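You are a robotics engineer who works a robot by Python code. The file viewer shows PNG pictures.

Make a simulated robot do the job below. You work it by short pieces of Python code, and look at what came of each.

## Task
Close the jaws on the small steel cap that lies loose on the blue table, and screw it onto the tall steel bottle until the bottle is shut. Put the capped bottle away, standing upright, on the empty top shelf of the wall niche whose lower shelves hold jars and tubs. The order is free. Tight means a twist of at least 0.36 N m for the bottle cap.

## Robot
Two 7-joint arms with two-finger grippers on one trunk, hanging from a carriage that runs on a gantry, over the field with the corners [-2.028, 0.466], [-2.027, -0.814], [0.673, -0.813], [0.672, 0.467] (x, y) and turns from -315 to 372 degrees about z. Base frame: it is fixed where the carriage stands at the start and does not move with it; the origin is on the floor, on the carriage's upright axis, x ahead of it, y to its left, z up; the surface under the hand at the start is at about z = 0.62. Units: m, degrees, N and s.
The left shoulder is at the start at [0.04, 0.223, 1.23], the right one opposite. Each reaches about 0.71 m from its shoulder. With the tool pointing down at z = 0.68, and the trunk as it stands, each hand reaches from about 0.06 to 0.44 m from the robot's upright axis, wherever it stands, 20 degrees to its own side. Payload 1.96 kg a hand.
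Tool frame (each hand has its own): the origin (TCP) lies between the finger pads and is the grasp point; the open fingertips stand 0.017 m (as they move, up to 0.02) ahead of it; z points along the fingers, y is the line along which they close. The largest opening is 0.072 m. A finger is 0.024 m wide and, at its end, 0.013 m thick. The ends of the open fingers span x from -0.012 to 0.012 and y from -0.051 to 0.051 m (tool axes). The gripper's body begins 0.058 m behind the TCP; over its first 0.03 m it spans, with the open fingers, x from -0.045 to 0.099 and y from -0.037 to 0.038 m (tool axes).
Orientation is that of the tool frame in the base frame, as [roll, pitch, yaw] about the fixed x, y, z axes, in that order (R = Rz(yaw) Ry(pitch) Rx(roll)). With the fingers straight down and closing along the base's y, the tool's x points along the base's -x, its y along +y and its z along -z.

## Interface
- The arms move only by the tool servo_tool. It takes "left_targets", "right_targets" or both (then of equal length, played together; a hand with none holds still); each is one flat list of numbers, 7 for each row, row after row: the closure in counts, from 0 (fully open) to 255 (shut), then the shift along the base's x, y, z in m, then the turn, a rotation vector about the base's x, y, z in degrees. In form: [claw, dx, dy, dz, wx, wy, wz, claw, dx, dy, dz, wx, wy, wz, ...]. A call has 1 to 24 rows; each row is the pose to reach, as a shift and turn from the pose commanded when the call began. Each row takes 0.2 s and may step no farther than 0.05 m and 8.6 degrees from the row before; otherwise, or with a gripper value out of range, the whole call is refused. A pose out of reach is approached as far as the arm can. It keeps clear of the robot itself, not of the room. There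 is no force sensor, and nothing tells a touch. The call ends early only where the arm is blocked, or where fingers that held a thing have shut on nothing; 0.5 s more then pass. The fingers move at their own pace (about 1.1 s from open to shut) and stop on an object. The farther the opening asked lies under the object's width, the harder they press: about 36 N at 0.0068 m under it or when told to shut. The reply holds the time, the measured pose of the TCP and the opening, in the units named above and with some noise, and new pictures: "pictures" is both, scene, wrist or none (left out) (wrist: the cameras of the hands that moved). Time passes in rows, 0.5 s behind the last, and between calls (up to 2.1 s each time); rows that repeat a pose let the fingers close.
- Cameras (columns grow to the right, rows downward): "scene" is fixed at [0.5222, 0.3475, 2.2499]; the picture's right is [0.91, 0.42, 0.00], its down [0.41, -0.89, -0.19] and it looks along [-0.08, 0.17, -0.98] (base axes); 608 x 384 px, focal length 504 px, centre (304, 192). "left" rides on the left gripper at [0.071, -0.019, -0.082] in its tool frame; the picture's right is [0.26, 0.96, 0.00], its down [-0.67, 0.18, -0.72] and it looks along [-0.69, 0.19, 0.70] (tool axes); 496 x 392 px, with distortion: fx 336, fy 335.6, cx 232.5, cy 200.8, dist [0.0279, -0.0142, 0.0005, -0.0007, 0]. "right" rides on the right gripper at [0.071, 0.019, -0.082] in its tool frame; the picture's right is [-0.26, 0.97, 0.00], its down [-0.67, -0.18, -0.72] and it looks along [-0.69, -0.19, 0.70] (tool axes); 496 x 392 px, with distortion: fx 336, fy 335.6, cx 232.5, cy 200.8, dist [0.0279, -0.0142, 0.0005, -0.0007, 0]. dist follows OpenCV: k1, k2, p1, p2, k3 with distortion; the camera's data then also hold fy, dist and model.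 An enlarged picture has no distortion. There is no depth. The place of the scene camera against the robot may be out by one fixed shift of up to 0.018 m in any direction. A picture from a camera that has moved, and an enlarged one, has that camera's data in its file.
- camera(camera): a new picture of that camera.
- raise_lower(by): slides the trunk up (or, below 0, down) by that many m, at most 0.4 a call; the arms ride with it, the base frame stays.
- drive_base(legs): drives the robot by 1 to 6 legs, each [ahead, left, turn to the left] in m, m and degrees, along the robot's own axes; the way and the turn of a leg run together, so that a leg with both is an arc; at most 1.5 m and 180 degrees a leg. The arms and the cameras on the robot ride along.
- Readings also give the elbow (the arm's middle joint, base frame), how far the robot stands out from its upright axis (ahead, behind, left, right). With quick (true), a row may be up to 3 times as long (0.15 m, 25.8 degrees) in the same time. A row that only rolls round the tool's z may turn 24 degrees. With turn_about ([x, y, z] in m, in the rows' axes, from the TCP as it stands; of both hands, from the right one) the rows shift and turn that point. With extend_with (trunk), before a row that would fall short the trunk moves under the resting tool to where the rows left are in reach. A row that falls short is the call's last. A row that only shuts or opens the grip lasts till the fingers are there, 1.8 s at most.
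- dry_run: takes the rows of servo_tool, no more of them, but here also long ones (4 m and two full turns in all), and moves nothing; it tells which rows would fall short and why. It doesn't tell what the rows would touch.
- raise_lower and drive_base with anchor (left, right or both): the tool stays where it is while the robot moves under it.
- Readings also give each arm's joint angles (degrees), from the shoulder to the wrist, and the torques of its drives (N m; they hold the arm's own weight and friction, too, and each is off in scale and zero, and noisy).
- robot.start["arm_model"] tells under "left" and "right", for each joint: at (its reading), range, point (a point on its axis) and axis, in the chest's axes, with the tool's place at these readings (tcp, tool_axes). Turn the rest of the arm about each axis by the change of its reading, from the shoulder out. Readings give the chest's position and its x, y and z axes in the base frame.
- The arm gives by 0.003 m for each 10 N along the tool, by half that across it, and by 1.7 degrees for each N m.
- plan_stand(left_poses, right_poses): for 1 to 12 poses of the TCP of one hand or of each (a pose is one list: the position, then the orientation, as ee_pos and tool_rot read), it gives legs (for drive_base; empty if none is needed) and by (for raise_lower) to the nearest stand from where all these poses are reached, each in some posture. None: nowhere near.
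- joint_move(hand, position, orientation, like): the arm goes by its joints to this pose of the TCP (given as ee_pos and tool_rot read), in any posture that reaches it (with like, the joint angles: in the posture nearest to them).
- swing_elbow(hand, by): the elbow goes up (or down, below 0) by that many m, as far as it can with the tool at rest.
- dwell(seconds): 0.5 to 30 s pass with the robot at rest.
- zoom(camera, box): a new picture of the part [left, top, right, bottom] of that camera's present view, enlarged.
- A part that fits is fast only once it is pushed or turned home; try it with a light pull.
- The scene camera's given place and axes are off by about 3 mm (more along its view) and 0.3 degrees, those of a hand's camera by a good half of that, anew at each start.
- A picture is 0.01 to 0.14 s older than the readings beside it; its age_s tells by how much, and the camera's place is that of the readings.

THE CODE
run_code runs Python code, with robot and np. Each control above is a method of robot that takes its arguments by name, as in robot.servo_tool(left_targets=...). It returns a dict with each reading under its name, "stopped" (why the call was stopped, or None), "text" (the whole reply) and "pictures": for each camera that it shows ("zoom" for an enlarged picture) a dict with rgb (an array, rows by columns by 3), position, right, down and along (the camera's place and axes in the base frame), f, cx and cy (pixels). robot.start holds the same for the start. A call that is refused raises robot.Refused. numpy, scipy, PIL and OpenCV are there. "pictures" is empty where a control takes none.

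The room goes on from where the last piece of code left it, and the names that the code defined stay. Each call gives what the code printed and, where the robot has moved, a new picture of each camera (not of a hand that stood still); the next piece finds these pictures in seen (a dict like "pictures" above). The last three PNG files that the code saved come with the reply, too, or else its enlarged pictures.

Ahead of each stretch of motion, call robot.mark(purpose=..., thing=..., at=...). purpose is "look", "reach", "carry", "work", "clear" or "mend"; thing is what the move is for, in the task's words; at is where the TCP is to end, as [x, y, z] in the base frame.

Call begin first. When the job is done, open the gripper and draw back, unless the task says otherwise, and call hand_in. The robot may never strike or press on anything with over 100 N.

Request:
begin()

```text
The code runs in /workdir/runs/start0.
t: 0.0
left_ee_pos: [0.2455, 0.3251, 1.0716]
left_tool_rot: [179.9, -0.1, 179.9]
left_opening: 0.0721
left_joint angles: [168.5, 5.1, -26.1, 141.2, -0.6, -26.2, -26.3]
left_joint torques: [7.66, -4.09, -1.03, -2.18, -0.03, -0.17, 0.03]
left_elbow: [0.1166, 0.2575, 1.477]
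right_ee_pos: [0.3672, 0.0236, 1.1036]
right_tool_rot: [-180.0, -0.1, -180.0]
right_opening: 0.0719
right_joint angles: [135.5, -9.9, 55.1, 87.0, 47.4, -46.6, 10.9]
right_joint torques: [12.31, 3.66, 4.18, -3.36, 0.11, 0.01, 0.13]
right_elbow: [0.2308, -0.1535, 1.3992]
trunk travel left (down, up): [-0.553, 0.287]
robot x, y, heading: [-0.0009, -0.0025, -0.2]
stands out: [0.412, 0.094, 0.376, 0.282]
chest position: [0.0003, 0.0003, 1.2305]
chest axes: [[1.0, 0.0, 0.0], [0.0, 1.0, 0.0], [0.0, 0.0, 1.0]]
at 0 s; pictures: scene, right, left
```

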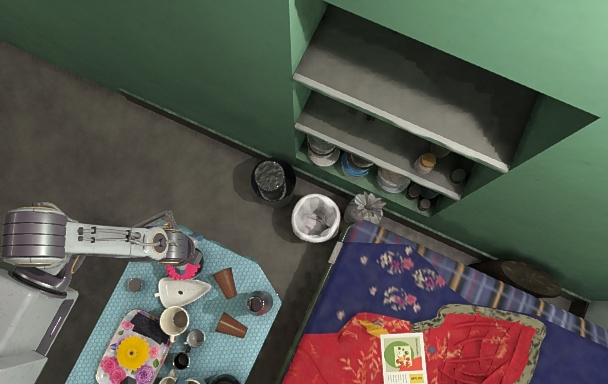

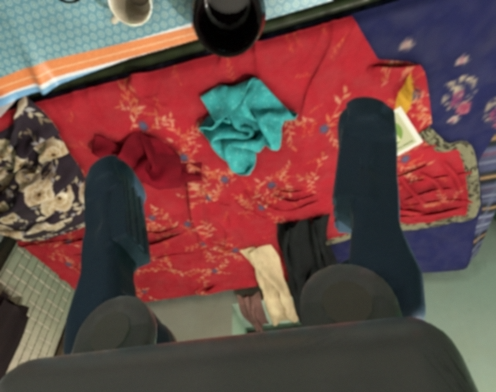

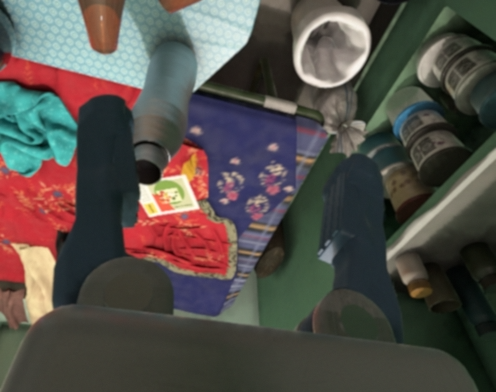

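```python
import json
print(robot.start.keys())
print(robot.start['text'])
print(robot.start['arm_model'])
for k,p in robot.start['pictures'].items():
    print(k,{a:b for a,b in p.items() if a!='rgb'})
z=robot.zoom(camera='scene',box=[60,220,310,384])
z2=robot.zoom(camera='scene',box=[270,0,608,230])
```

```text
dict_keys(['stopped', 'text', 't', 'left_ee_pos', 'left_tool_rot', 'left_opening', 'left_joint angles', 'left_joint torques', 'left_elbow', 'right_ee_pos', 'right_tool_rot', 'right_opening', 'right_joint angles', 'right_joint torques', 'right_elbow', 'trunk travel left (down, up)', 'robot x, y, heading', 'stands out', 'chest position', 'chest axes', 'pictures', 'arm_model'])
t: 0.0
left_ee_pos: [0.2455, 0.3251, 1.0716]
left_tool_rot: [179.9, -0.1, 179.9]
left_opening: 0.0721
left_joint angles: [168.5, 5.1, -26.1, 141.2, -0.6, -26.2, -26.3]
left_joint torques: [7.66, -4.09, -1.03, -2.18, -0.03, -0.17, 0.03]
left_elbow: [0.1166, 0.2575, 1.477]
right_ee_pos: [0.3672, 0.0236, 1.1036]
right_tool_rot: [-180.0, -0.1, -180.0]
right_opening: 0.0719
right_joint angles: [135.5, -9.9, 55.1, 87.0, 47.4, -46.6, 10.9]
right_joint torques: [12.31, 3.66, 4.18, -3.36, 0.11, 0.01, 0.13]
right_elbow: [0.2308, -0.1535, 1.3992]
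trunk travel left (down, up): [-0.553, 0.287]
robot x, y, heading: [-0.0009, -0.0025, -0.2]
stands out: [0.412, 0.094, 0.376, 0.282]
chest position: [0.0003, 0.0003, 1.2305]
chest axes: [[1.0, 0.0, 0.0], [0.0, 1.0, 0.0], [0.0, 0.0, 1.0]]
{'left': {'at': [168.47, 5.15, -26.05, 141.24, -0.56, -26.15, -26.27], 'range': [[-66.0, 170.0], [-23.0, 147.0], [-147.0, 147.0], [2.0, 144.0], [-84.0, 84.0], [-115.0, 115.0], [-172.0, 172.0]], 'point': [[0.04, 0.1579, 0.0], [0.04, 0.2227, 0.0], [0.0556, 0.2297, 0.0763], [0.1161, 0.2582, 0.2483], [0.2182, 0.3108, 0.0774], [0.2456, 0.3244, 0.0151], [0.2456, 0.3244, -0.0399]], 'axis': [[0.0, -1.0, 0.0], [-0.9798, 0.0, 0.1999], [-0.1991, -0.0897, -0.9759], [-0.4465, 0.8947, 0.0088], [0.8049, 0.3973, 0.4408], [0.4426, -0.8967, -0.0001], [0.0, -0.0001, 1.0]], 'slides': [False, False, False, False, False, False, False], 'tcp': [0.2456, 0.3244, -0.1579], 'tool_axes': [[-1.0, -0.0001, 0.0], [-0.0001, 1.0, 0.0001], [0.0, 0.0001, -1.0]]}, 'right': {'at': [135.46, -9.92, 55.12, 87.04, 47.38, -46.6, 10.89], 'range': [[-66.0, 170.0], [-23.0, 147.0], [-147.0, 147.0], [2.0, 144.0], [-84.0, 84.0], [-115.0, 115.0], [-172.0, 172.0]], 'point': [[0.04, -0.1579, 0.0], [0.04, -0.2227, 0.0], [0.094, -0.2092, 0.0549], [0.2286, -0.1554, 0.1691], [0.3174, 0.0147, 0.0944], [0.367, 0.0243, 0.0468], [0.367, 0.0243, -0.0082]], 'axis': [[0.0, -1.0, 0.0], [0.7128, 0.0, -0.7014], [0.6909, 0.1722, 0.7022], [-0.6538, 0.5633, 0.5052], [-0.674, -0.1302, -0.7271], [0.1898, -0.9818, -0.0001], [0.0008, 0.0002, -1.0]], 'slides': [False, False, False, False, False, False, False], 'tcp': [0.3671, 0.0243, -0.1262], 'tool_axes': [[-1.0, -0.0009, -0.0008], [-0.0009, 1.0, 0.0002], [0.0008, 0.0002, -1.0]]}}
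scene {'position': array([0.5222, 0.3475, 2.2499]), 'right': array([0.9072, 0.4206, 0.    ]), 'down': array([ 0.4129, -0.8906, -0.1909]), 'along': array([-0.0803,  0.1732, -0.9816]), 'f': 504.4, 'cx': 304.0, 'cy': 192.0, 'age_s': 0.031}
right {'position': array([0.2954, 0.0434, 1.1844]), 'right': array([2.608e-01, 9.654e-01, 8.000e-04]), 'down': array([ 0.6724, -0.1822,  0.7174]), 'along': array([ 0.6927, -0.1866, -0.6967]), 'f': 336.0, 'cx': 232.5, 'cy': 200.8, 'fy': 335.6, 'dist': array([ 0.0279, -0.0142,  0.0005, -0.0007,  0.    ]), 'model': 'radial', 'age_s': 0.051}
left {'position': array([0.1737, 0.3039, 1.1531]), 'right': array([-0.2621,  0.965 , -0.0012]), 'down': array([0.6749, 0.1842, 0.7145]), 'along': array([ 0.6898,  0.1864, -0.6996]), 'f': 336.0, 'cx': 232.5, 'cy': 200.8, 'fy': 335.6, 'dist': array([ 0.0279, -0.0142,  0.0005, -0.0007,  0.    ]), 'model': 'radial', 'age_s': 0.04}
at 0 s; pictures: 002_zoom.png, 003_zoom.png
```

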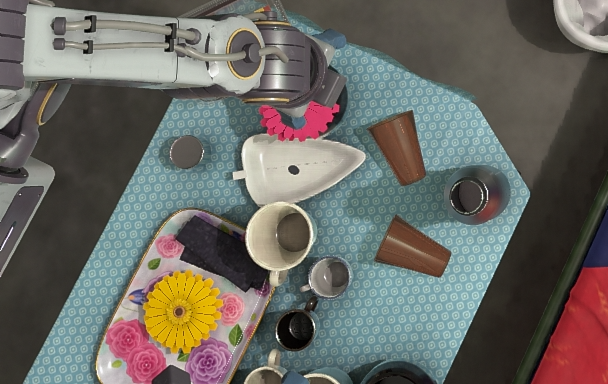

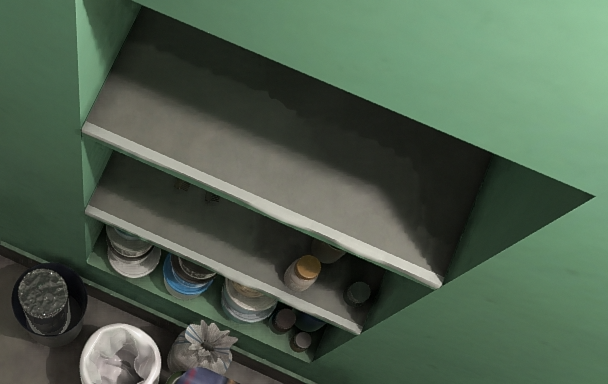

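```python
from PIL import Image
import cv2
def save(p,name,scale=1):
    im=Image.fromarray(np.asarray(p['rgb']).astype(np.uint8))
    if scale!=1: im=im.resize((int(im.width*scale),int(im.height*scale)),Image.LANCZOS)
    im.save(name)
def info(p): return {a:b for a,b in p.items() if a!='rgb'}
zc=robot.zoom(camera='scene',box=[105,265,165,305])['pictures']['zoom']
zb=robot.zoom(camera='scene',box=[225,280,295,326])['pictures']['zoom']
zl=robot.zoom(camera='left',box=[80,20,260,200])['pictures']['zoom']
for p in (zc,zb,zl): print(info(p), p['rgb'].shape)
```

```text
{'position': array([0.5222, 0.3475, 2.2499]), 'right': array([0.9072, 0.4206, 0.    ]), 'down': array([ 0.4129, -0.8906, -0.1909]), 'along': array([-0.0803,  0.1732, -0.9816]), 'f': 4842.3, 'cx': 1926.4, 'cy': -700.8, 'age_s': 0.031} (384, 608, 3)
{'position': array([0.5222, 0.3475, 2.2499]), 'right': array([0.9072, 0.4206, 0.    ]), 'down': array([ 0.4129, -0.8906, -0.1909]), 'along': array([-0.0803,  0.1732, -0.9816]), 'f': 4210.7, 'cx': 671.3, 'cy': -734.6, 'age_s': 0.031} (384, 608, 3)
{'position': array([0.1737, 0.3039, 1.1531]), 'right': array([-0.2621,  0.965 , -0.0012]), 'down': array([0.6749, 0.1842, 0.7145]), 'along': array([ 0.6898,  0.1864, -0.6996]), 'f': 727.4, 'cx': 382.3, 'cy': 389.5, 'age_s': 0.04} (388, 496, 3)
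at 0 s; pictures: 004_zoom.png, 005_zoom.png, 006_zoom.png
```

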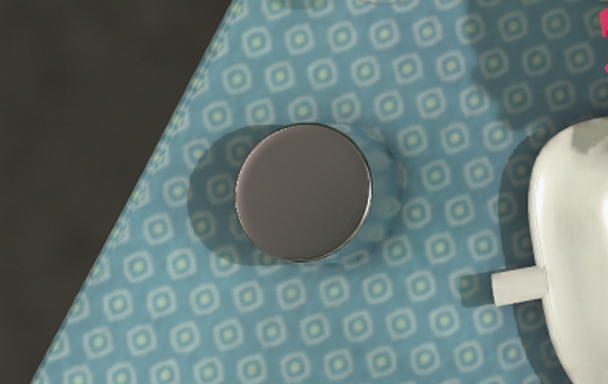

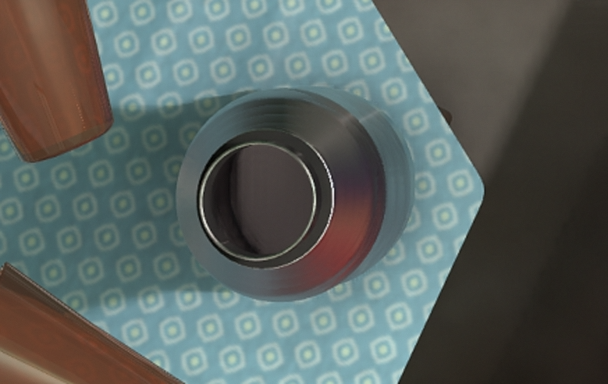

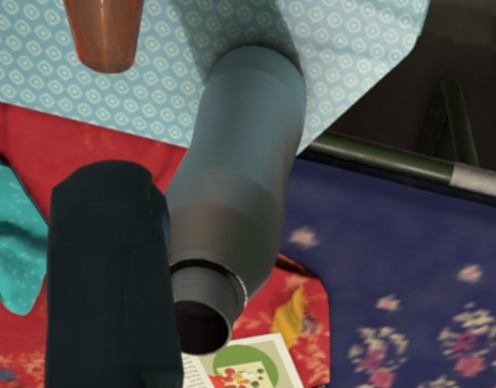

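```python
from scipy.spatial.transform import Rotation as Rot
def ray(p,u,v):
    f=p['f']; fy=p.get('fy',f)
    if 'dist' in p and p['dist'] is not None:
        K=np.array([[f,0,p['cx']],[0,fy,p['cy']],[0,0,1]])
        x,y=cv2.undistortPoints(np.array([[[u,v]]],float),K,np.array(p['dist']))[0,0]
    else:
        x=(u-p['cx'])/f; y=(v-p['cy'])/fy
    d=np.array(p['right'])*x+np.array(p['down'])*y+np.array(p['along'])
    return np.array(p['position'],float),d/np.linalg.norm(d)
def onz(p,u,v,z):
    o,d=ray(p,u,v); return o+d*(z-o[2])/d[2]
def onplane(p,u,v,ax,val):
    o,d=ray(p,u,v); return o+d*(val-o[ax])/d[ax]
def tri(*obs):
    A=np.zeros((3,3));b=np.zeros(3);R=[]
    for p,u,v in obs:
        o,d=ray(p,u,v);M=np.eye(3)-np.outer(d,d);A+=M;b+=M@o;R.append((o,M))
    x=np.linalg.solve(A,b)
    return x,[float(np.linalg.norm(M@(x-o))) for o,M in R]
def proj(p,X):
    X=np.atleast_2d(np.array(X,float))-np.array(p['position'])
    c=np.stack([X@np.array(p['right']),X@np.array(p['down']),X@np.array(p['along'])],1)
    x=c[:,0]/c[:,2];y=c[:,1]/c[:,2]
    if 'dist' in p and p['dist'] is not None:
        k1,k2,p1,p2,k3=p['dist'];r2=x*x+y*y;r=1+k1*r2+k2*r2**2+k3*r2**3
        x,y=x*r+2*p1*x*y+p2*(r2+2*x*x),y*r+p1*(r2+2*y*y)+2*p2*x*y
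    return np.stack([x*p['f']+p['cx'],y*p.get('fy',p['f'])+p['cy']],1)
np.set_printoptions(precision=4,suppress=True)
S0=robot.start['pictures']['scene'];L0=robot.start['pictures']['left'];R0=robot.start['pictures']['right']
m,e=tri((zb,257,201),(zl,197,327));print('mouth',m,e)
print('mouth dia',np.linalg.norm(onz(zb,198,201,m[2])-onz(zb,317,201,m[2])))
print('bottom', onz(zl,257,75,0.62), onz(zb,320,185,0.62))
print('cap',onz(zc,304,192,0.64), np.linalg.norm(onz(zc,235,192,.64)-onz(zc,372,192,.64)))
zl2=robot.zoom(camera='left',box=[125,135,185,195])['pictures']['zoom']
zl3=robot.zoom(camera='left',box=[140,25,215,100])['pictures']['zoom']
zl4=robot.zoom(camera='left',box=[296,0,496,392])['pictures']['zoom']
```

```text
mouth [0.4189 0.2685 0.8863] [0.008970647582989036, 0.008970647582989162]
mouth dia 0.03763101060535163
bottom [0.408  0.2725 0.62  ] [0.4174 0.2577 0.62  ]
cap [0.0343 0.1386 0.64  ] 0.04479352347435692
at 0 s; pictures: 007_zoom.png, 008_zoom.png, 009_zoom.png
```

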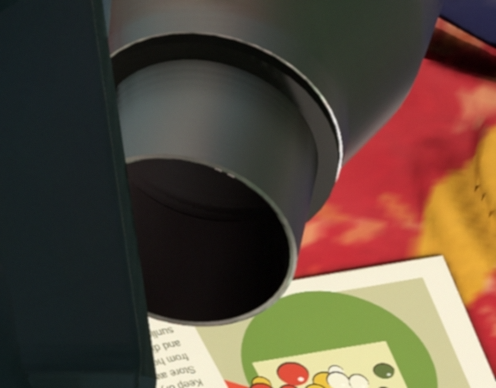

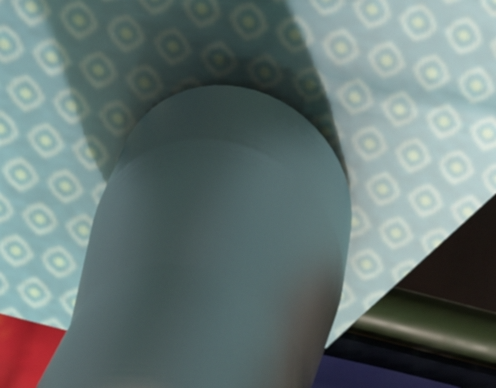

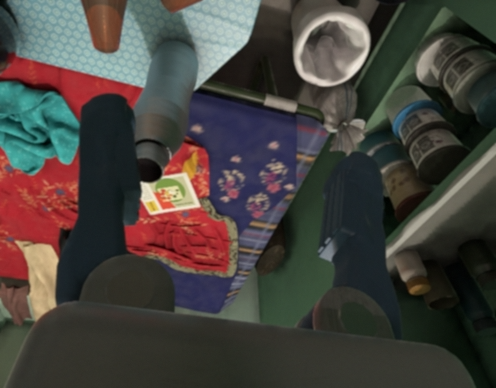

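```python
for uv in [(120,96),(200,131),(250,153),(480,257),(590,304)]:
    print('floor/wall',uv,onz(S0,*uv,0))
za=robot.zoom(camera='scene',box=[280,55,380,175])['pictures']['zoom']
zb2=robot.zoom(camera='scene',box=[390,130,530,225])['pictures']['zoom']
zl5=robot.zoom(camera='left',box=[340,150,496,330])['pictures']['zoom']
for p in (za,zb2,zl5): print(info(p), p['rgb'].shape)
```

```text
floor/wall (120, 96) [-0.6437  0.798   0.    ]
floor/wall (200, 131) [-0.2226  0.8033  0.    ]
floor/wall (250, 153) [0.035 0.806 0.   ]
floor/wall (480, 257) [1.1694 0.8063 0.    ]
floor/wall (590, 304) [1.6774 0.8175 0.    ]
{'position': array([0.5222, 0.3475, 2.2499]), 'right': array([0.9072, 0.4206, 0.    ]), 'down': array([ 0.4129, -0.8906, -0.1909]), 'along': array([-0.0803,  0.1732, -0.9816]), 'f': 1614.1, 'cx': 220.8, 'cy': 438.4, 'age_s': 0.031} (384, 608, 3)
{'position': array([0.5222, 0.3475, 2.2499]), 'right': array([0.9072, 0.4206, 0.    ]), 'down': array([ 0.4129, -0.8906, -0.1909]), 'along': array([-0.0803,  0.1732, -0.9816]), 'f': 2038.9, 'cx': -326.6, 'cy': 250.6, 'age_s': 0.031} (384, 608, 3)
{'position': array([0.1737, 0.3039, 1.1531]), 'right': array([-0.2621,  0.965 , -0.0012]), 'down': array([0.6749, 0.1842, 0.7145]), 'along': array([ 0.6898,  0.1864, -0.6996]), 'f': 726.8, 'cx': -74.4, 'cy': 109.7, 'age_s': 0.04} (388, 496, 3)
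at 0 s; pictures: 010_zoom.png, 011_zoom.png, 012_zoom.png
```

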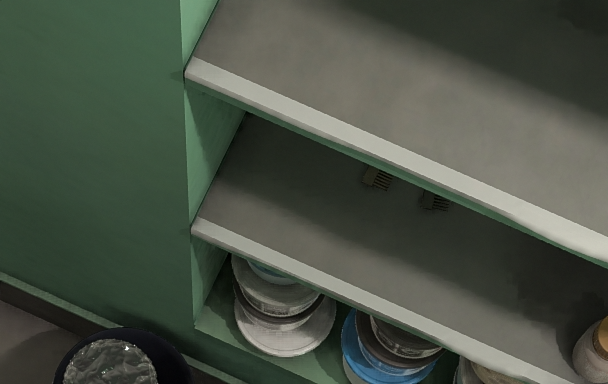

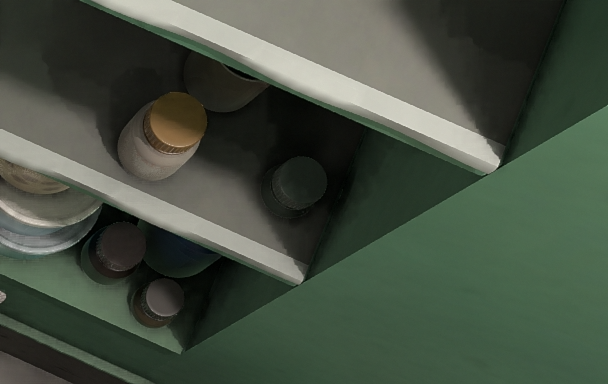

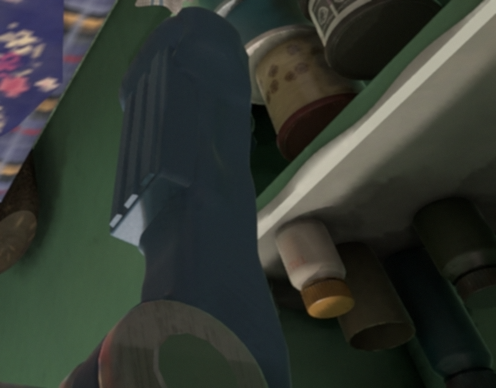

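```python
for Y in (0.79,0.805,0.82):
    print(Y)
    for nm,p,uv in [('top L top',za,(190,58)),('top L bot',za,(184,76)),('mid L top',za,(196,218)),('bot L',za,(194,328)),('top R top',zb2,(503,148)),('top R b',zb2,(495,168)),('mid R',zb2,(305,266)),('bot R',zb2,(183,352)),('niche top R',S0,(598,117)),('niche top edge',S0,(330,3))]:
        print('  ',nm,onplane(p,*uv,1,Y))
print('orange cap',tri((zb2,178,118),(zl5,331,306)))
def topdown(p,z,x0,x1,y0,y1,res=0.001):
    xs=np.arange(x0,x1,res);ys=np.arange(y1,y0,-res)
    XX,YY=np.meshgrid(xs,ys);P=np.stack([XX.ravel(),YY.ravel(),np.full(XX.size,z)],1)
    uv=proj(p,P).astype(np.float32)
    im=cv2.remap(np.asarray(p['rgb']).astype(np.uint8),uv[:,0].reshape(XX.shape),uv[:,1].reshape(XX.shape),cv2.INTER_CUBIC)
    for x in np.arange(np.ceil(x0*10)/10,x1,0.1):
        c=int((x-x0)/res);cv2.line(im,(c,0),(c,im.shape[0]),(255,255,0),1);cv2.putText(im,'%.1f'%x,(c+2,12),0,0.4,(255,255,255),1)
    for y in np.arange(np.ceil(y0*10)/10,y1,0.1):
        r=int((y1-y)/res);cv2.line(im,(0,r),(im.shape[1],r),(255,255,0),1);cv2.putText(im,'%.1f'%y,(2,r-2),0,0.4,(255,255,255),1)
    return im
zt=robot.zoom(camera='scene',box=[60,220,310,384])['pictures']['zoom']
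Image.fromarray(topdown(zt,0.62,-0.15,0.7,-0.2,0.5)).save('top.png')
Image.fromarray(topdown(S0,0.45,-0.5,1.5,-0.3,1.0,0.002)).save('top2.png')
```

```text
0.79
   top L top [0.2922 0.79   1.1449]
   top L bot [0.2865 0.79   1.1074]
   mid L top [0.2911 0.79   0.7835]
   bot L [0.2814 0.79   0.363 ]
   top R top [0.827  0.79   1.1447]
   top R b [0.8359 0.79   1.1122]
   mid R [0.8262 0.79   0.7841]
   bot R [0.8379 0.79   0.376 ]
   niche top R [0.8332 0.79   1.4841]
   niche top edge [0.3646 0.79   1.4881]
0.805
   top L top [0.2844 0.805  1.1074]
   top L bot [0.2785 0.805  1.0686]
   mid L top [0.2832 0.805  0.7338]
   bot L [0.2732 0.805  0.299 ]
   top R top [0.8373 0.805  1.1072]
   top R b [0.8466 0.805  1.0736]
   mid R [0.8365 0.805  0.7344]
   bot R [0.8486 0.805  0.3125]
   niche top R [0.8437 0.805  1.4581]
   niche top edge [0.3593 0.805  1.4622]
0.82
   top L top [0.2766 0.82   1.07  ]
   top L bot [0.2705 0.82   1.0299]
   mid L top [0.2754 0.82   0.6841]
   bot L [0.2651 0.82   0.235 ]
   top R top [0.8477 0.82   1.0697]
   top R b [0.8572 0.82   1.035 ]
   mid R [0.8468 0.82   0.6847]
   bot R [0.8593 0.82   0.2489]
   niche top R [0.8543 0.82   1.4322]
   niche top edge [0.3539 0.82   1.4364]
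orange cap (array([0.6966, 0.856 , 0.7888]), [0.003995938290744108, 0.003995938290744049])
at 0 s; pictures: top.png, top2.png
```

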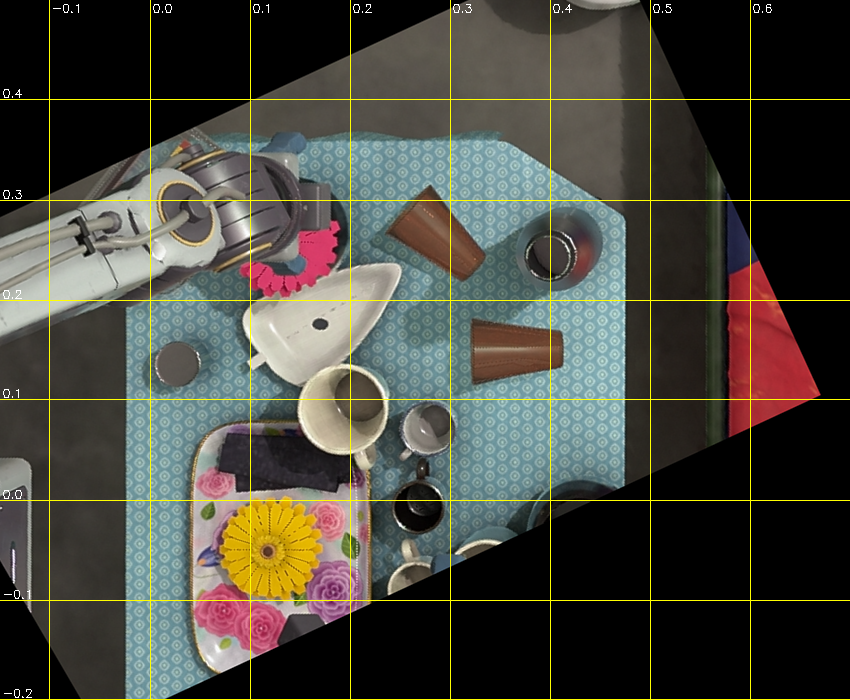

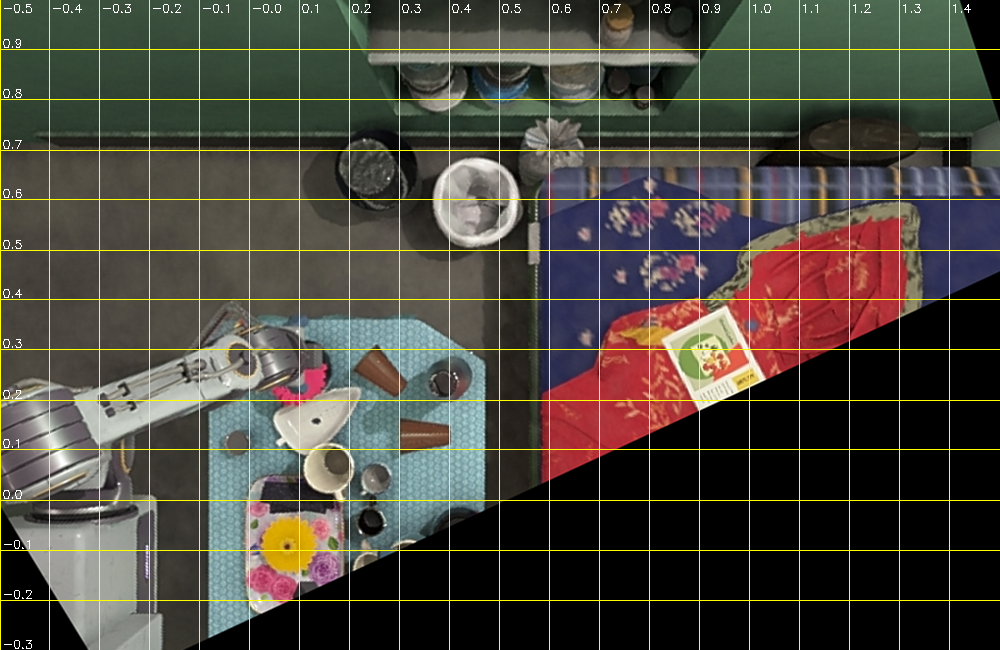

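```python
s1=robot.zoom(camera='scene',box=[360,320,450,384])['pictures']['zoom']
l1=robot.zoom(camera='left',box=[130,160,210,225])['pictures']['zoom']
r1=robot.zoom(camera='right',box=[370,80,450,170])['pictures']['zoom']
```

```text
at 0 s; pictures: 014_zoom.png, 015_zoom.png, 016_zoom.png
```

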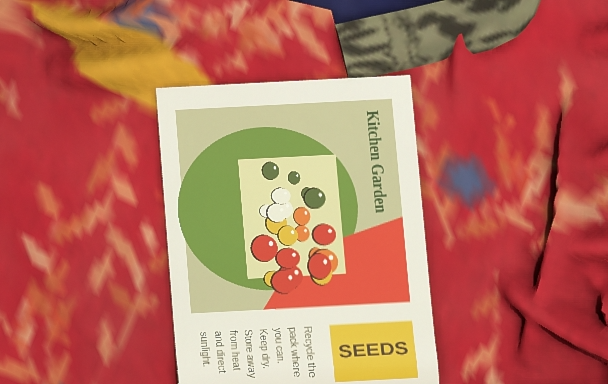

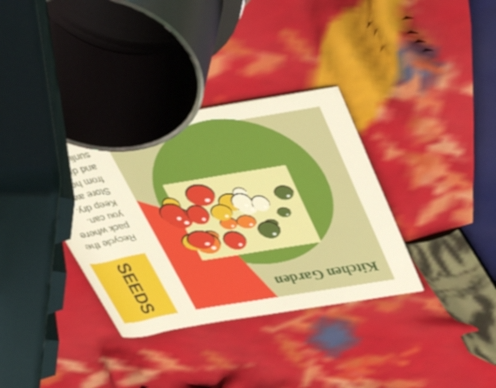

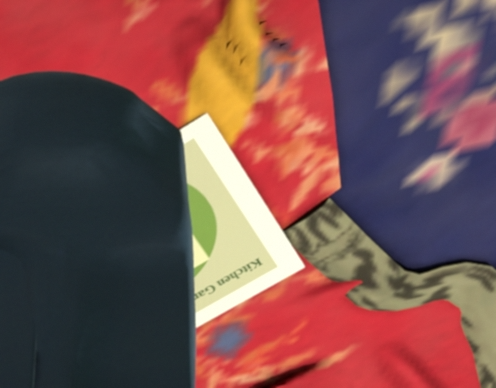

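```python
s2=robot.zoom(camera='scene',box=[205,240,345,335])['pictures']['zoom']
l2=robot.zoom(camera='left',box=[170,0,320,120])['pictures']['zoom']
l3=robot.zoom(camera='left',box=[110,90,210,170])['pictures']['zoom']
```

```text
at 0 s; pictures: 017_zoom.png, 018_zoom.png, 019_zoom.png
```

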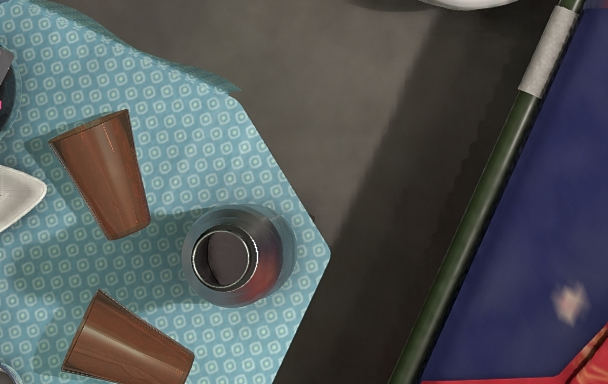

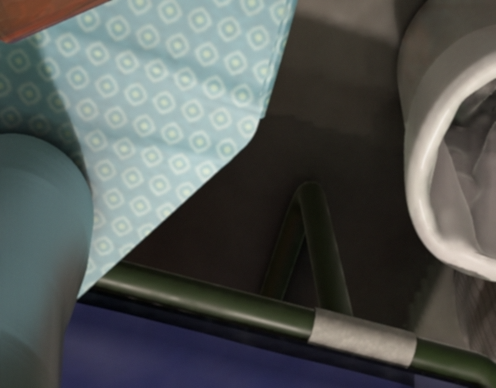

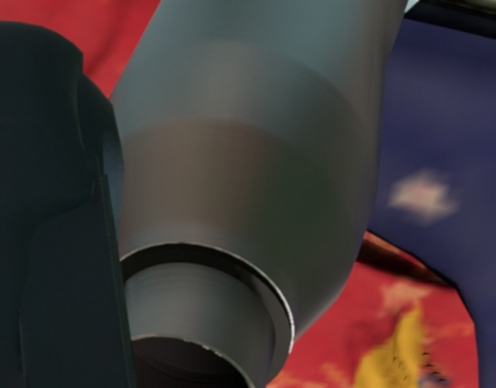

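```python
from scipy.optimize import least_squares
def corr(p,dt,dr):
    q=dict(p);R=Rot.from_rotvec(np.radians(dr)).as_matrix()
    q['position']=np.array(p['position'])+dt
    for k in ('right','down','along'): q[k]=R@np.array(p[k])
    return q
feats={'A':[('s',s1,156,88),('l',l1,336,86),('r',r1,207,114)],
'B':[('s',s1,409,75),('l',l1,424,290),('r',r1,304,267)],
'fl':[('s',s1,464,181),('l',l1,332,337),('r',r1,228,339)],
'mouth':[('s',zb,257.5,201.5),('l',zl2,190,240)],
'tc':[('s',s2,237,100),('l',l2,255,138)],
't1':[('s',s2,528,94),('l',l2,313,326)],
't2':[('s',s2,566,9),('l',l2,413,353)],
'or':[('s',zb2,178,118),('l',zl5,331,306)]}
def cams(x): return {'s':(x[0:3],x[3:6]),'l':(x[6:9],x[9:12]),'r':(x[12:15],x[15:18])}
def res(x):
    C=cams(x);r=[]
    for i,(k,obs) in enumerate(feats.items()):
        X=x[18+3*i:21+3*i]
        for c,p,u,v in obs:
            r+=list((proj(corr(p,*C[c]),X)[0]-[u,v])/2.0)
    r+=list(x[0:3]/0.010)+list(x[3:6]/0.25)+list(x[6:9]/0.002)+list(x[9:12]/0.2)+list(x[12:15]/0.002)+list(x[15:18]/0.2)
    return np.array(r)
x0=np.concatenate([np.zeros(18)]+[tri(*[(p,u,v) for c,p,u,v in o])[0] for o in feats.values()])
sol=least_squares(res,x0,x_scale='jac');x=sol.x
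sd=np.sqrt(np.diag(np.linalg.inv(sol.jac.T@sol.jac)))
print(cams(x),sol.cost,sd[:6])
for i,k in enumerate(feats):print(k,x[18+3*i:21+3*i],sd[18+3*i:21+3*i])
SC=cams(x)['s'];LC=cams(x)['l']
print('cap',onz(corr(zc,*SC),304,192,0.645))
```

```text
{'s': (array([0.0047, 0.011 , 0.0001]), array([ 0.2267, -0.0454, -0.0921])), 'l': (array([ 0.0005, -0.0004,  0.0003]), array([-0.0599, -0.1131,  0.0256])), 'r': (array([-0.0007,  0.    , -0.0003]), array([-0.0149,  0.1035,  0.0387]))} 2.4998199842877793 [0.0062 0.0044 0.0089 0.1747 0.2028 0.1695]
A [0.8365 0.3381 0.4141] [0.0063 0.003  0.0085]
B [0.9683 0.4076 0.4147] [0.0074 0.0035 0.0085]
fl [1.0198 0.366  0.414 ] [0.0078 0.0033 0.0085]
mouth [0.4242 0.2758 0.8828] [0.0034 0.0019 0.004 ]
tc [0.3622 0.3764 0.62  ] [0.0032 0.0027 0.0084]
t1 [0.576  0.4962 0.3681] [0.0048 0.004  0.0107]
t2 [0.5761 0.581  0.3703] [0.0047 0.0047 0.0105]
or [0.7073 0.8724 0.7814] [0.005  0.0061 0.0052]
cap [0.0418 0.1575 0.645 ]
at 0 s; pictures: none, as the robot has not moved
```

```python
def circ(c,r,n=120):
    t=np.linspace(0,2*np.pi,n);return np.stack([c[0]+r*np.cos(t),c[1]+r*np.sin(t),np.full(n,c[2])],1)
def overlay(p,curves,name,scale=2,gamma=1.0):
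    im=np.asarray(p['rgb']).astype(np.float32)/255
    im=(im**gamma*255).astype(np.uint8)
    im=cv2.resize(im,None,fx=scale,fy=scale,interpolation=cv2.INTER_CUBIC)
    cols=[(255,255,0),(0,255,0),(255,0,255),(0,255,255),(255,128,0),(255,0,0)]
    for i,c in enumerate(curves):
        uv=(proj(p,c)+0.5)*scale-0.5
        for a in uv:
            if np.all(np.abs(a)<1e4): cv2.circle(im,(int(round(a[0])),int(round(a[1]))),1,cols[i%6],-1)
    Image.fromarray(im).save(name)
def fitcircle_z(p,pts,z):
    P=np.array([onz(p,u,v,z)[:2] for u,v in pts])
    A=np.c_[2*P,np.ones(len(P))];s=np.linalg.lstsq(A,(P**2).sum(1),rcond=None)[0]
    r=np.sqrt(s[2]+s[0]**2+s[1]**2);return s[:2],r,np.std(np.linalg.norm(P-s[:2],axis=1))
zl2c=corr(zl2,*LC);zbc=corr(zb,*SC);zlc=corr(zl,*LC);zl3c=corr(zl3,*LC);l3c=corr(l3,*LC)
mp=[(127,161),(160,157),(220,168),(260,192),(288,228),(296,262),(283,297),(250,318),(205,325),(150,317)]
for z in (0.875,0.883,0.89):
    print(z,fitcircle_z(zl2c,mp,z),fitcircle_z(zbc,[(198,201),(317,201),(257.5,142),(257.5,261)],z))
cp=[(112,54),(150,37),(195,34),(250,48),(300,83),(332,125),(342,160)]
for z in (0.855,0.86,0.865,0.87):
    print('collar',z,fitcircle_z(zl2c,cp,z),fitcircle_z(zbc,[(334,200),(264,130),(264,269),(195,200)],z))
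bp=[(118,155),(135,121),(170,95),(220,85),(270,96),(315,128),(343,170)]
for z in (0.61,0.62,0.63): print('bottom',z,fitcircle_z(zl3c,bp,z))
# silhouette: closest approach of rays to axis
def sil(p,u,v,c):
    o,d=ray(p,u,v);t=np.dot(np.array(c)-o[:2],d[:2])/np.dot(d[:2],d[:2]);X=o+t*d
    return X[2],np.linalg.norm(X[:2]-c)
c=np.array([0.4242,0.2758])
for uv in [(305,100),(299,150),(290,190),(285,225),(277,260),(262,285),(246,303),(205,85),(192,140),(172,183)]:
    print(uv,sil(zlc,*uv,c))
overlay(zlc,[circ([*c,0.883],0.019),circ([*c,0.863],0.0225),circ([*c,0.82],0.034),circ([*c,0.78],0.036),circ([*c,0.70],0.034),circ([*c,0.62],0.036)],'o1.png',2,0.7)
overlay(zbc,[circ([*c,0.883],0.019),circ([*c,0.863],0.0225),circ([*c,0.82],0.034),circ([*c,0.78],0.036),circ([*c,0.70],0.034),circ([*c,0.62],0.036)],'o2.png',2,0.7)
overlay(zlc,[],'o3.png',2,0.7)
```

```text
0.875 (array([0.4327, 0.274 ]), np.float64(0.01884547594387637), np.float64(0.00015799876367085722)) (array([0.4236, 0.2754]), np.float64(0.018745065198050685), np.float64(0.00021907159584217133))
0.883 (array([0.4253, 0.2749]), np.float64(0.018303950034558713), np.float64(0.00015345865948765473)) (array([0.4242, 0.2759]), np.float64(0.018636000073984704), np.float64(0.00021779696326396704))
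0.89 (array([0.4188, 0.2756]), np.float64(0.017830114863915048), np.float64(0.00014948606832729364)) (array([0.4247, 0.2763]), np.float64(0.018540568090416064), np.float64(0.0002166816597580574))
collar 0.855 (array([0.4271, 0.2738]), np.float64(0.023097279723914725), np.float64(0.00029226459810089274)) (array([0.4239, 0.2757]), np.float64(0.022217269186038006), np.float64(0.00025830945695804))
collar 0.86 (array([0.4229, 0.2743]), np.float64(0.022710268133370366), np.float64(0.00028736749383922127)) (array([0.4242, 0.276 ]), np.float64(0.022137635290646315), np.float64(0.0002573835921228474))
collar 0.865 (array([0.4186, 0.2748]), np.float64(0.022323256542831797), np.float64(0.0002824703895774933)) (array([0.4246, 0.2763]), np.float64(0.022058001395263024), np.float64(0.0002564577272876652))
collar 0.87 (array([0.4144, 0.2753]), np.float64(0.021936244952302175), np.float64(0.0002775732853156969)) (array([0.425 , 0.2766]), np.float64(0.021978367499873384), np.float64(0.0002555318624524652))
bottom 0.61 (array([0.4308, 0.2738]), np.float64(0.037509051746461027), np.float64(0.00011932495717758727))
bottom 0.62 (array([0.4261, 0.2744]), np.float64(0.036818792820002076), np.float64(0.00011712908410144443))
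bottom 0.63 (array([0.4214, 0.2749]), np.float64(0.03612853389353745), np.float64(0.00011493321102530815))
(305, 100) (np.float64(0.6100406636478131), np.float64(0.03302930612762766))
(299, 150) (np.float64(0.687883362877743), np.float64(0.034890023891719524))
(290, 190) (np.float64(0.7404310663552444), np.float64(0.03354282684286499))
(285, 225) (np.float64(0.7801593673385556), np.float64(0.03418251972446393))
(277, 260) (np.float64(0.8156418361439308), np.float64(0.03311041609229718))
(262, 285) (np.float64(0.8394816218846566), np.float64(0.027569622024261584))
(246, 303) (np.float64(0.8562472228297167), np.float64(0.021264436694351904))
(205, 85) (np.float64(0.6471745384071422), np.float64(0.037979214680266646))
(192, 140) (np.float64(0.7214597520256267), np.float64(0.032828666010259556))
(172, 183) (np.float64(0.7755145313960267), np.float64(0.034466413001607486))
at 0 s; pictures: o1.png, o2.png, o3.png
```

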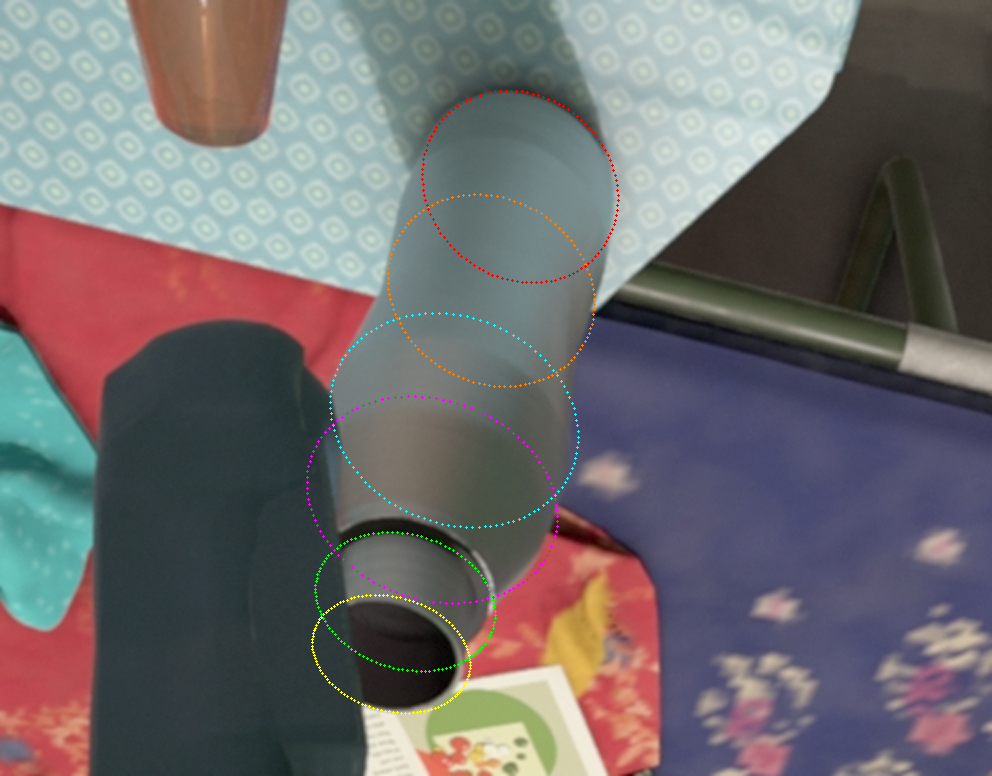

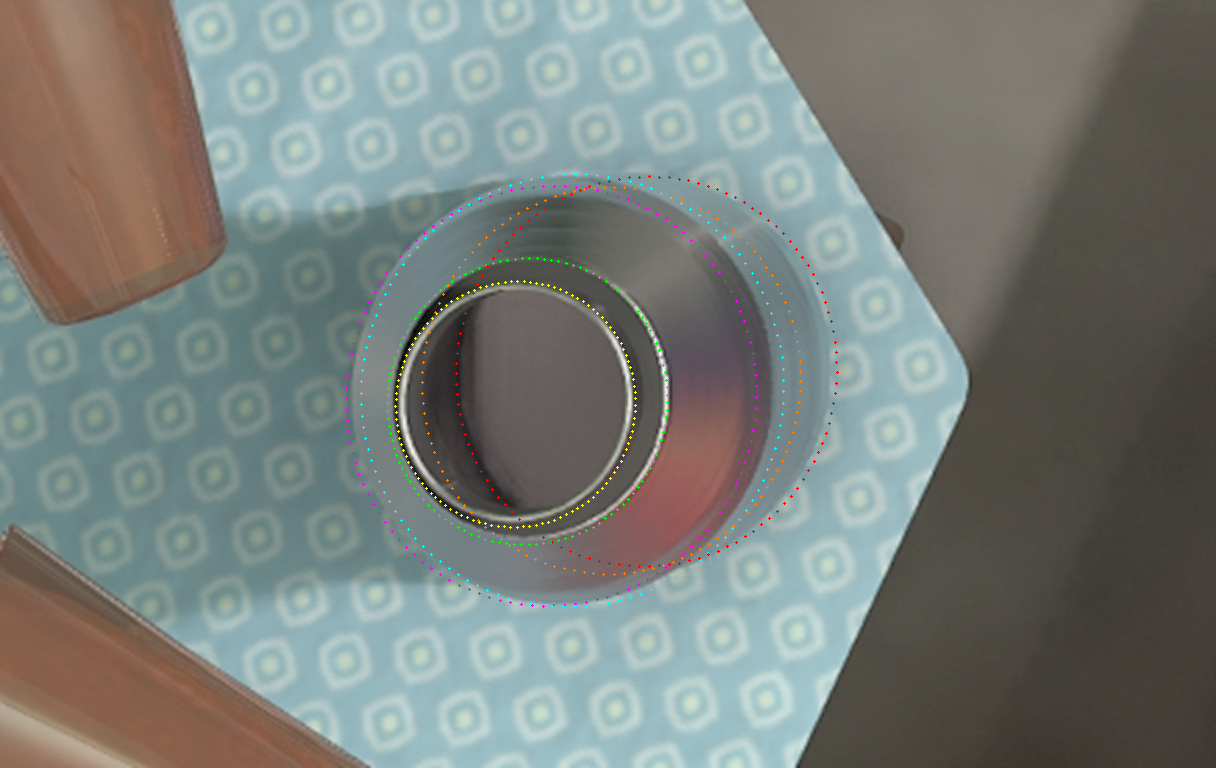

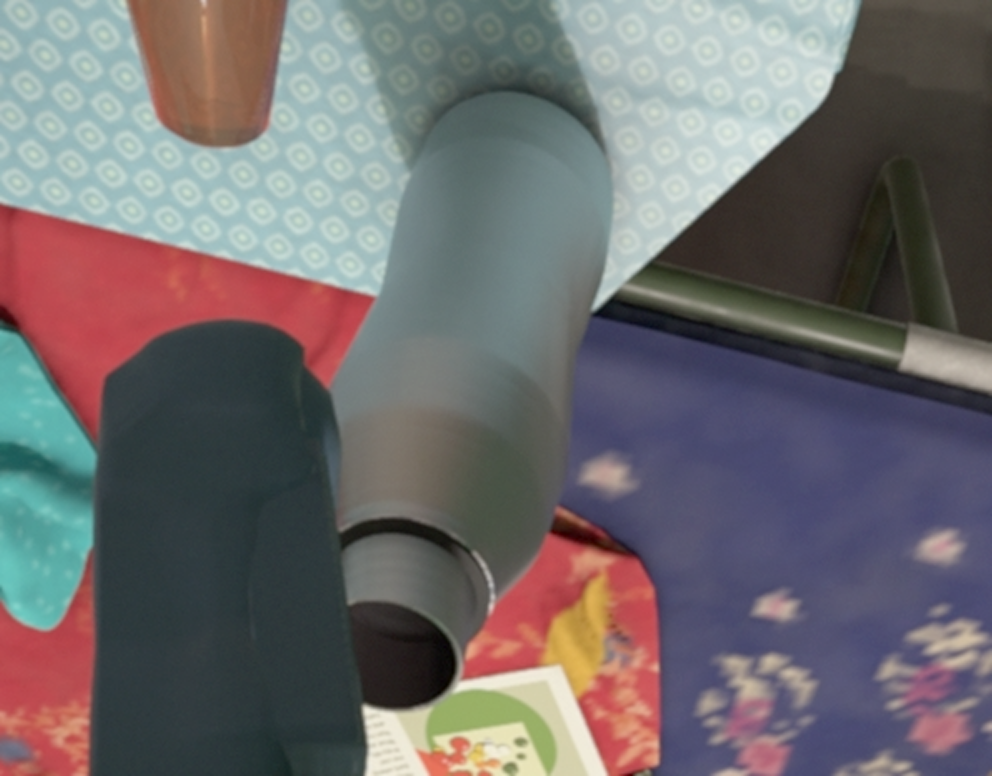

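```python
l4=robot.zoom(camera='left',box=[128,60,204,120])['pictures']['zoom']
overlay(l4,[],'o1.png',2,0.7)
AM=robot.start['arm_model']
def fk(side,q):
    m=AM[side];R=np.eye(3);t=np.zeros(3);pts=[]
    for i in range(7):
        p=np.array(m['point'][i]);a=np.array(m['axis'][i]);a=a/np.linalg.norm(a)
        pts.append(R@p+t)
        Ri=Rot.from_rotvec(a*np.radians(q[i]-m['at'][i])).as_matrix()
        t=t+R@(p-Ri@p);R=R@Ri
    return R@np.array(m['tcp'])+t,R@np.array(m['tool_axes']).T,np.array(pts)
def Rz(d): return Rot.from_euler('z',d,degrees=True).as_matrix()
def ik(side,P,R,stand,q0,w=0.0005):
    x,y,h,cz=stand;Rb=Rz(h);c=np.array([x,y,cz])
    Pl=Rb.T@(np.array(P)-c);Rl=Rb.T@R
    rg=np.array(AM[side]['range'])
    def f(q):
        p,r,_=fk(side,q)
        return np.r_[(p-Pl)*10,Rot.from_matrix(r@Rl.T).as_rotvec()*2,w*np.radians(q-q0)]
    s=least_squares(f,np.clip(q0,rg[:,0]+1,rg[:,1]-1),bounds=(rg[:,0],rg[:,1]))
    p,r,pts=fk(side,s.x)
    return s.x,np.linalg.norm(s.fun[:6]),(Rb@pts.T).T+c
def Rside(yaw,pitch=0):
    z=np.array([np.cos(np.radians(yaw))*np.cos(np.radians(pitch)),np.sin(np.radians(yaw))*np.cos(np.radians(pitch)),-np.sin(np.radians(pitch))])
    y=np.cross(z,[0,0,1]);y/=np.linalg.norm(y);x=np.cross(y,z);return np.c_[x,y,z]
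def Rdown(yaw): return Rz(yaw)@np.diag([-1.,1,-1])
def rpy(R): return list(Rot.from_matrix(R).as_euler('xyz',degrees=True))
def Rof(r): return Rot.from_euler('xyz',r,degrees=True).as_matrix()
rng=np.random.default_rng(0)
def family(side,P,R,stand,n=25):
    rg=np.array(AM[side]['range']);out=[]
    for i in range(n):
        q,e,pts=ik(side,P,R,stand,rng.uniform(rg[:,0],rg[:,1]))
        if e<0.005: out.append((q,pts))
    out.sort(key=lambda a:a[0][2]);return out
B=np.array([0.4245,0.2755])
for st in [(0,0.25,0,1.10),(-0.05,0.28,0,1.05)]:
    print(st)
    for q,pts in family('left',[*B,0.735],Rside(-45),st): print(np.round(q),pts[3])
print(robot.plan_stand(left_poses=[[*B,0.735]+rpy(Rside(-45)),[B[0]-.07,B[1]+.07,0.735]+rpy(Rside(-45))],right_poses=[[0.042,0.157,0.635]+rpy(Rdown(0)),[*B,0.90]+rpy(Rdown(0))])['text'])
```

```text
(0, 0.25, 0, 1.1)
[   7.  -20. -147.   61.   68.    9.  -38.] [0.0936 0.3985 0.8544]
[  10.  -23. -138.   59.   72.   16.  -43.] [0.1015 0.3879 0.8597]
[ 60. -12. -26.  51. -84.  69. 114.] [0.2512 0.4294 0.9509]
[ 49.  17.  46.  62. -67.   8.  77.] [0.2208 0.5309 0.9194]
[ 45.  21.  57.  64. -61.   1.  70.] [0.2082 0.5428 0.9115]
[ 35.  25.  80.  70. -46. -11.  57.] [0.1779 0.5589 0.8944]
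[ 33.  26.  85.  70. -43. -12.  54.] [0.171  0.5607 0.8907]
[ 26.  26.  98.  73. -33. -16.  46.] [0.1521 0.5626 0.8808]
[ 26.  26.  99.  73. -32. -17.  45.] [0.1508 0.5626 0.8801]
[ 15.  23. 121.  75. -13. -21.  30.] [0.1179 0.5539 0.8633]
[ 11.  21. 130.  76.  -5. -21.  24.] [0.1053 0.5456 0.8569]
[  9.  19. 136.  76.   1. -22.  19.] [0.0975 0.5384 0.8529]
[  5.  14. 147.  75.  13. -21.  10.] [0.0853 0.5219 0.8466]
[  5.  14. 147.  75.  13. -21.  10.] [0.0853 0.5219 0.8466]
(-0.05, 0.28, 0, 1.05)
[ 73.  -9.  -7.  59. -73.  54. 116.] [0.2289 0.4639 0.9493]
[ 71.  -1.   9.  59. -71.  40. 105.] [0.2272 0.4932 0.9389]
[ 70.   1.  13.  60. -71.  37. 102.] [0.2261 0.4999 0.9361]
[ 70.   2.  16.  60. -70.  35. 100.] [0.225  0.5049 0.9338]
[ 58.  17.  53.  66. -56.   9.  77.] [0.1973 0.5569 0.8991]
[ 53.  20.  64.  68. -50.   3.  71.] [0.1848 0.5673 0.8869]
[ 52.  20.  66.  69. -48.   2.  69.] [0.1823 0.5689 0.8846]
[ 47.  22.  76.  71. -42.  -2.  63.] [0.1697 0.5751 0.8734]
[ 39.  23.  91.  73. -32.  -7.  53.] [0.1488 0.5795 0.8561]
[ 23.  19. 123.  76.  -8. -12.  32.] [0.1041 0.5662 0.8227]
[ 14.  10. 147.  75.  14. -12.  13.] [0.0743 0.5323 0.8036]
[ 14.  10. 147.  75.  14. -12.  13.] [0.0743 0.5322 0.8036]
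solution.py:74: UserWarning: Gimbal lock detected. Setting third angle to zero since it is not possible to uniquely determine all angles.
legs: [[0.15, 0.225, 0.0]]
by: -0.1
at 0 s; pictures: scene, o1.png
```

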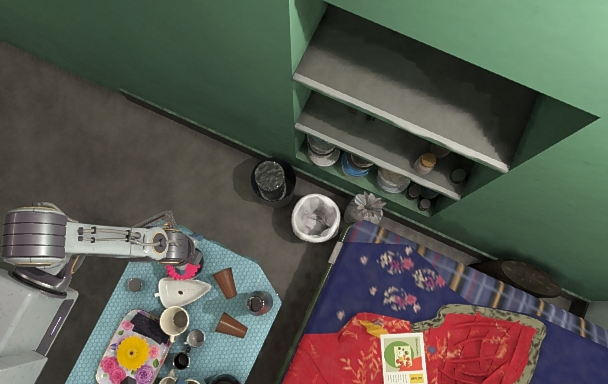

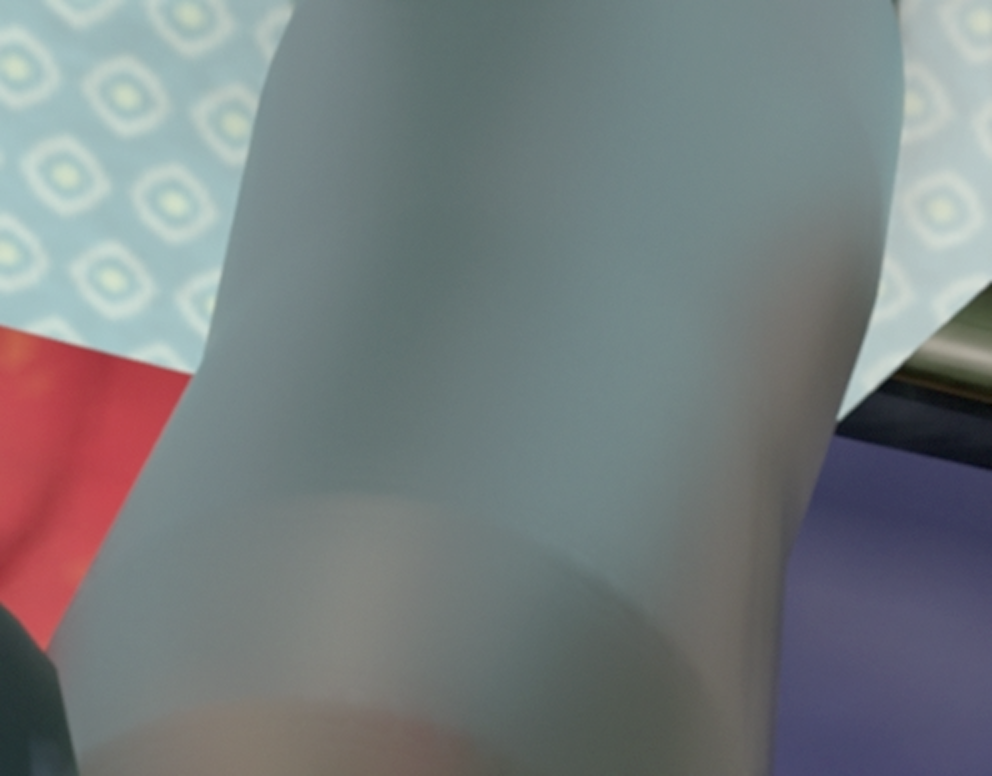

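```python
import warnings;warnings.filterwarnings('ignore')
l4c=corr(l4,*LC)
c=np.array([0.4245,0.2746])
Ls=[(294,5),(272,58),(258,105),(245,170),(229,245),(214,315),(204,358),(190,385),(150,460),(100,553),(50,646)]
Rs=[(893,10),(903,70),(903,130),(893,210),(877,298),(858,360),(837,425),(812,500),(790,555),(783,620),(778,700),(772,770)]
a=np.array([sil(l4c,u/2,v/2,c) for u,v in Ls]);b=np.array([sil(l4c,u/2,v/2,c) for u,v in Rs])
print(a);print(b)
for z in np.arange(0.65,0.785,0.01): print(round(z,3),round(np.interp(z,a[:,0],a[:,1])+np.interp(z,b[:,0],b[:,1]),4))
last=robot.start
def pose(side,r=None):
    r=r or last;return np.array(r[side+'_ee_pos']),Rof(r[side+'_tool_rot'])
def row(side,P,R,claw,base=None):
    p0,R0_=base or pose(side)
    return [float(claw)]+list(map(float,np.array(P)-p0))+list(map(float,np.degrees(Rot.from_matrix(R@R0_.T).as_rotvec())))
# emulate stand (0,0.25,0,1.13) by shifting the target
off=np.array([0,-0.25,0.10])
Rg=Rside(-45)
r=robot.dry_run(left_targets=row('left',np.array([*B,0.76])-0.1*Rg[:,2]+off,Rg,0)+row('left',np.array([*B,0.735])+off,Rg,0))
print(r['text'])
```

```text
[[0.6475 0.0363]
 [0.6618 0.0363]
 [0.6733 0.0359]
 [0.6878 0.0346]
 [0.704  0.0333]
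 [0.7184 0.0321]
 [0.7271 0.0315]
 [0.7333 0.0318]
 [0.7499 0.0327]
 [0.7694 0.0339]
 [0.7876 0.035 ]]
[[0.5871 0.0327]
 [0.6045 0.0353]
 [0.6214 0.0366]
 [0.6432 0.037 ]
 [0.6659 0.0369]
 [0.6812 0.0359]
 [0.6967 0.0348]
 [0.7137 0.0335]
 [0.7258 0.0322]
 [0.7392 0.0327]
 [0.7548 0.0337]
 [0.7679 0.0343]]
0.65 0.0733
0.66 0.0732
0.67 0.0726
0.68 0.0712
0.69 0.0697
0.7 0.0681
0.71 0.0666
0.72 0.0649
0.73 0.064
0.74 0.065
0.75 0.0662
0.76 0.0673
0.77 0.0682
0.78 0.0688
every row is in reach
at 0 s; pictures: scene
```

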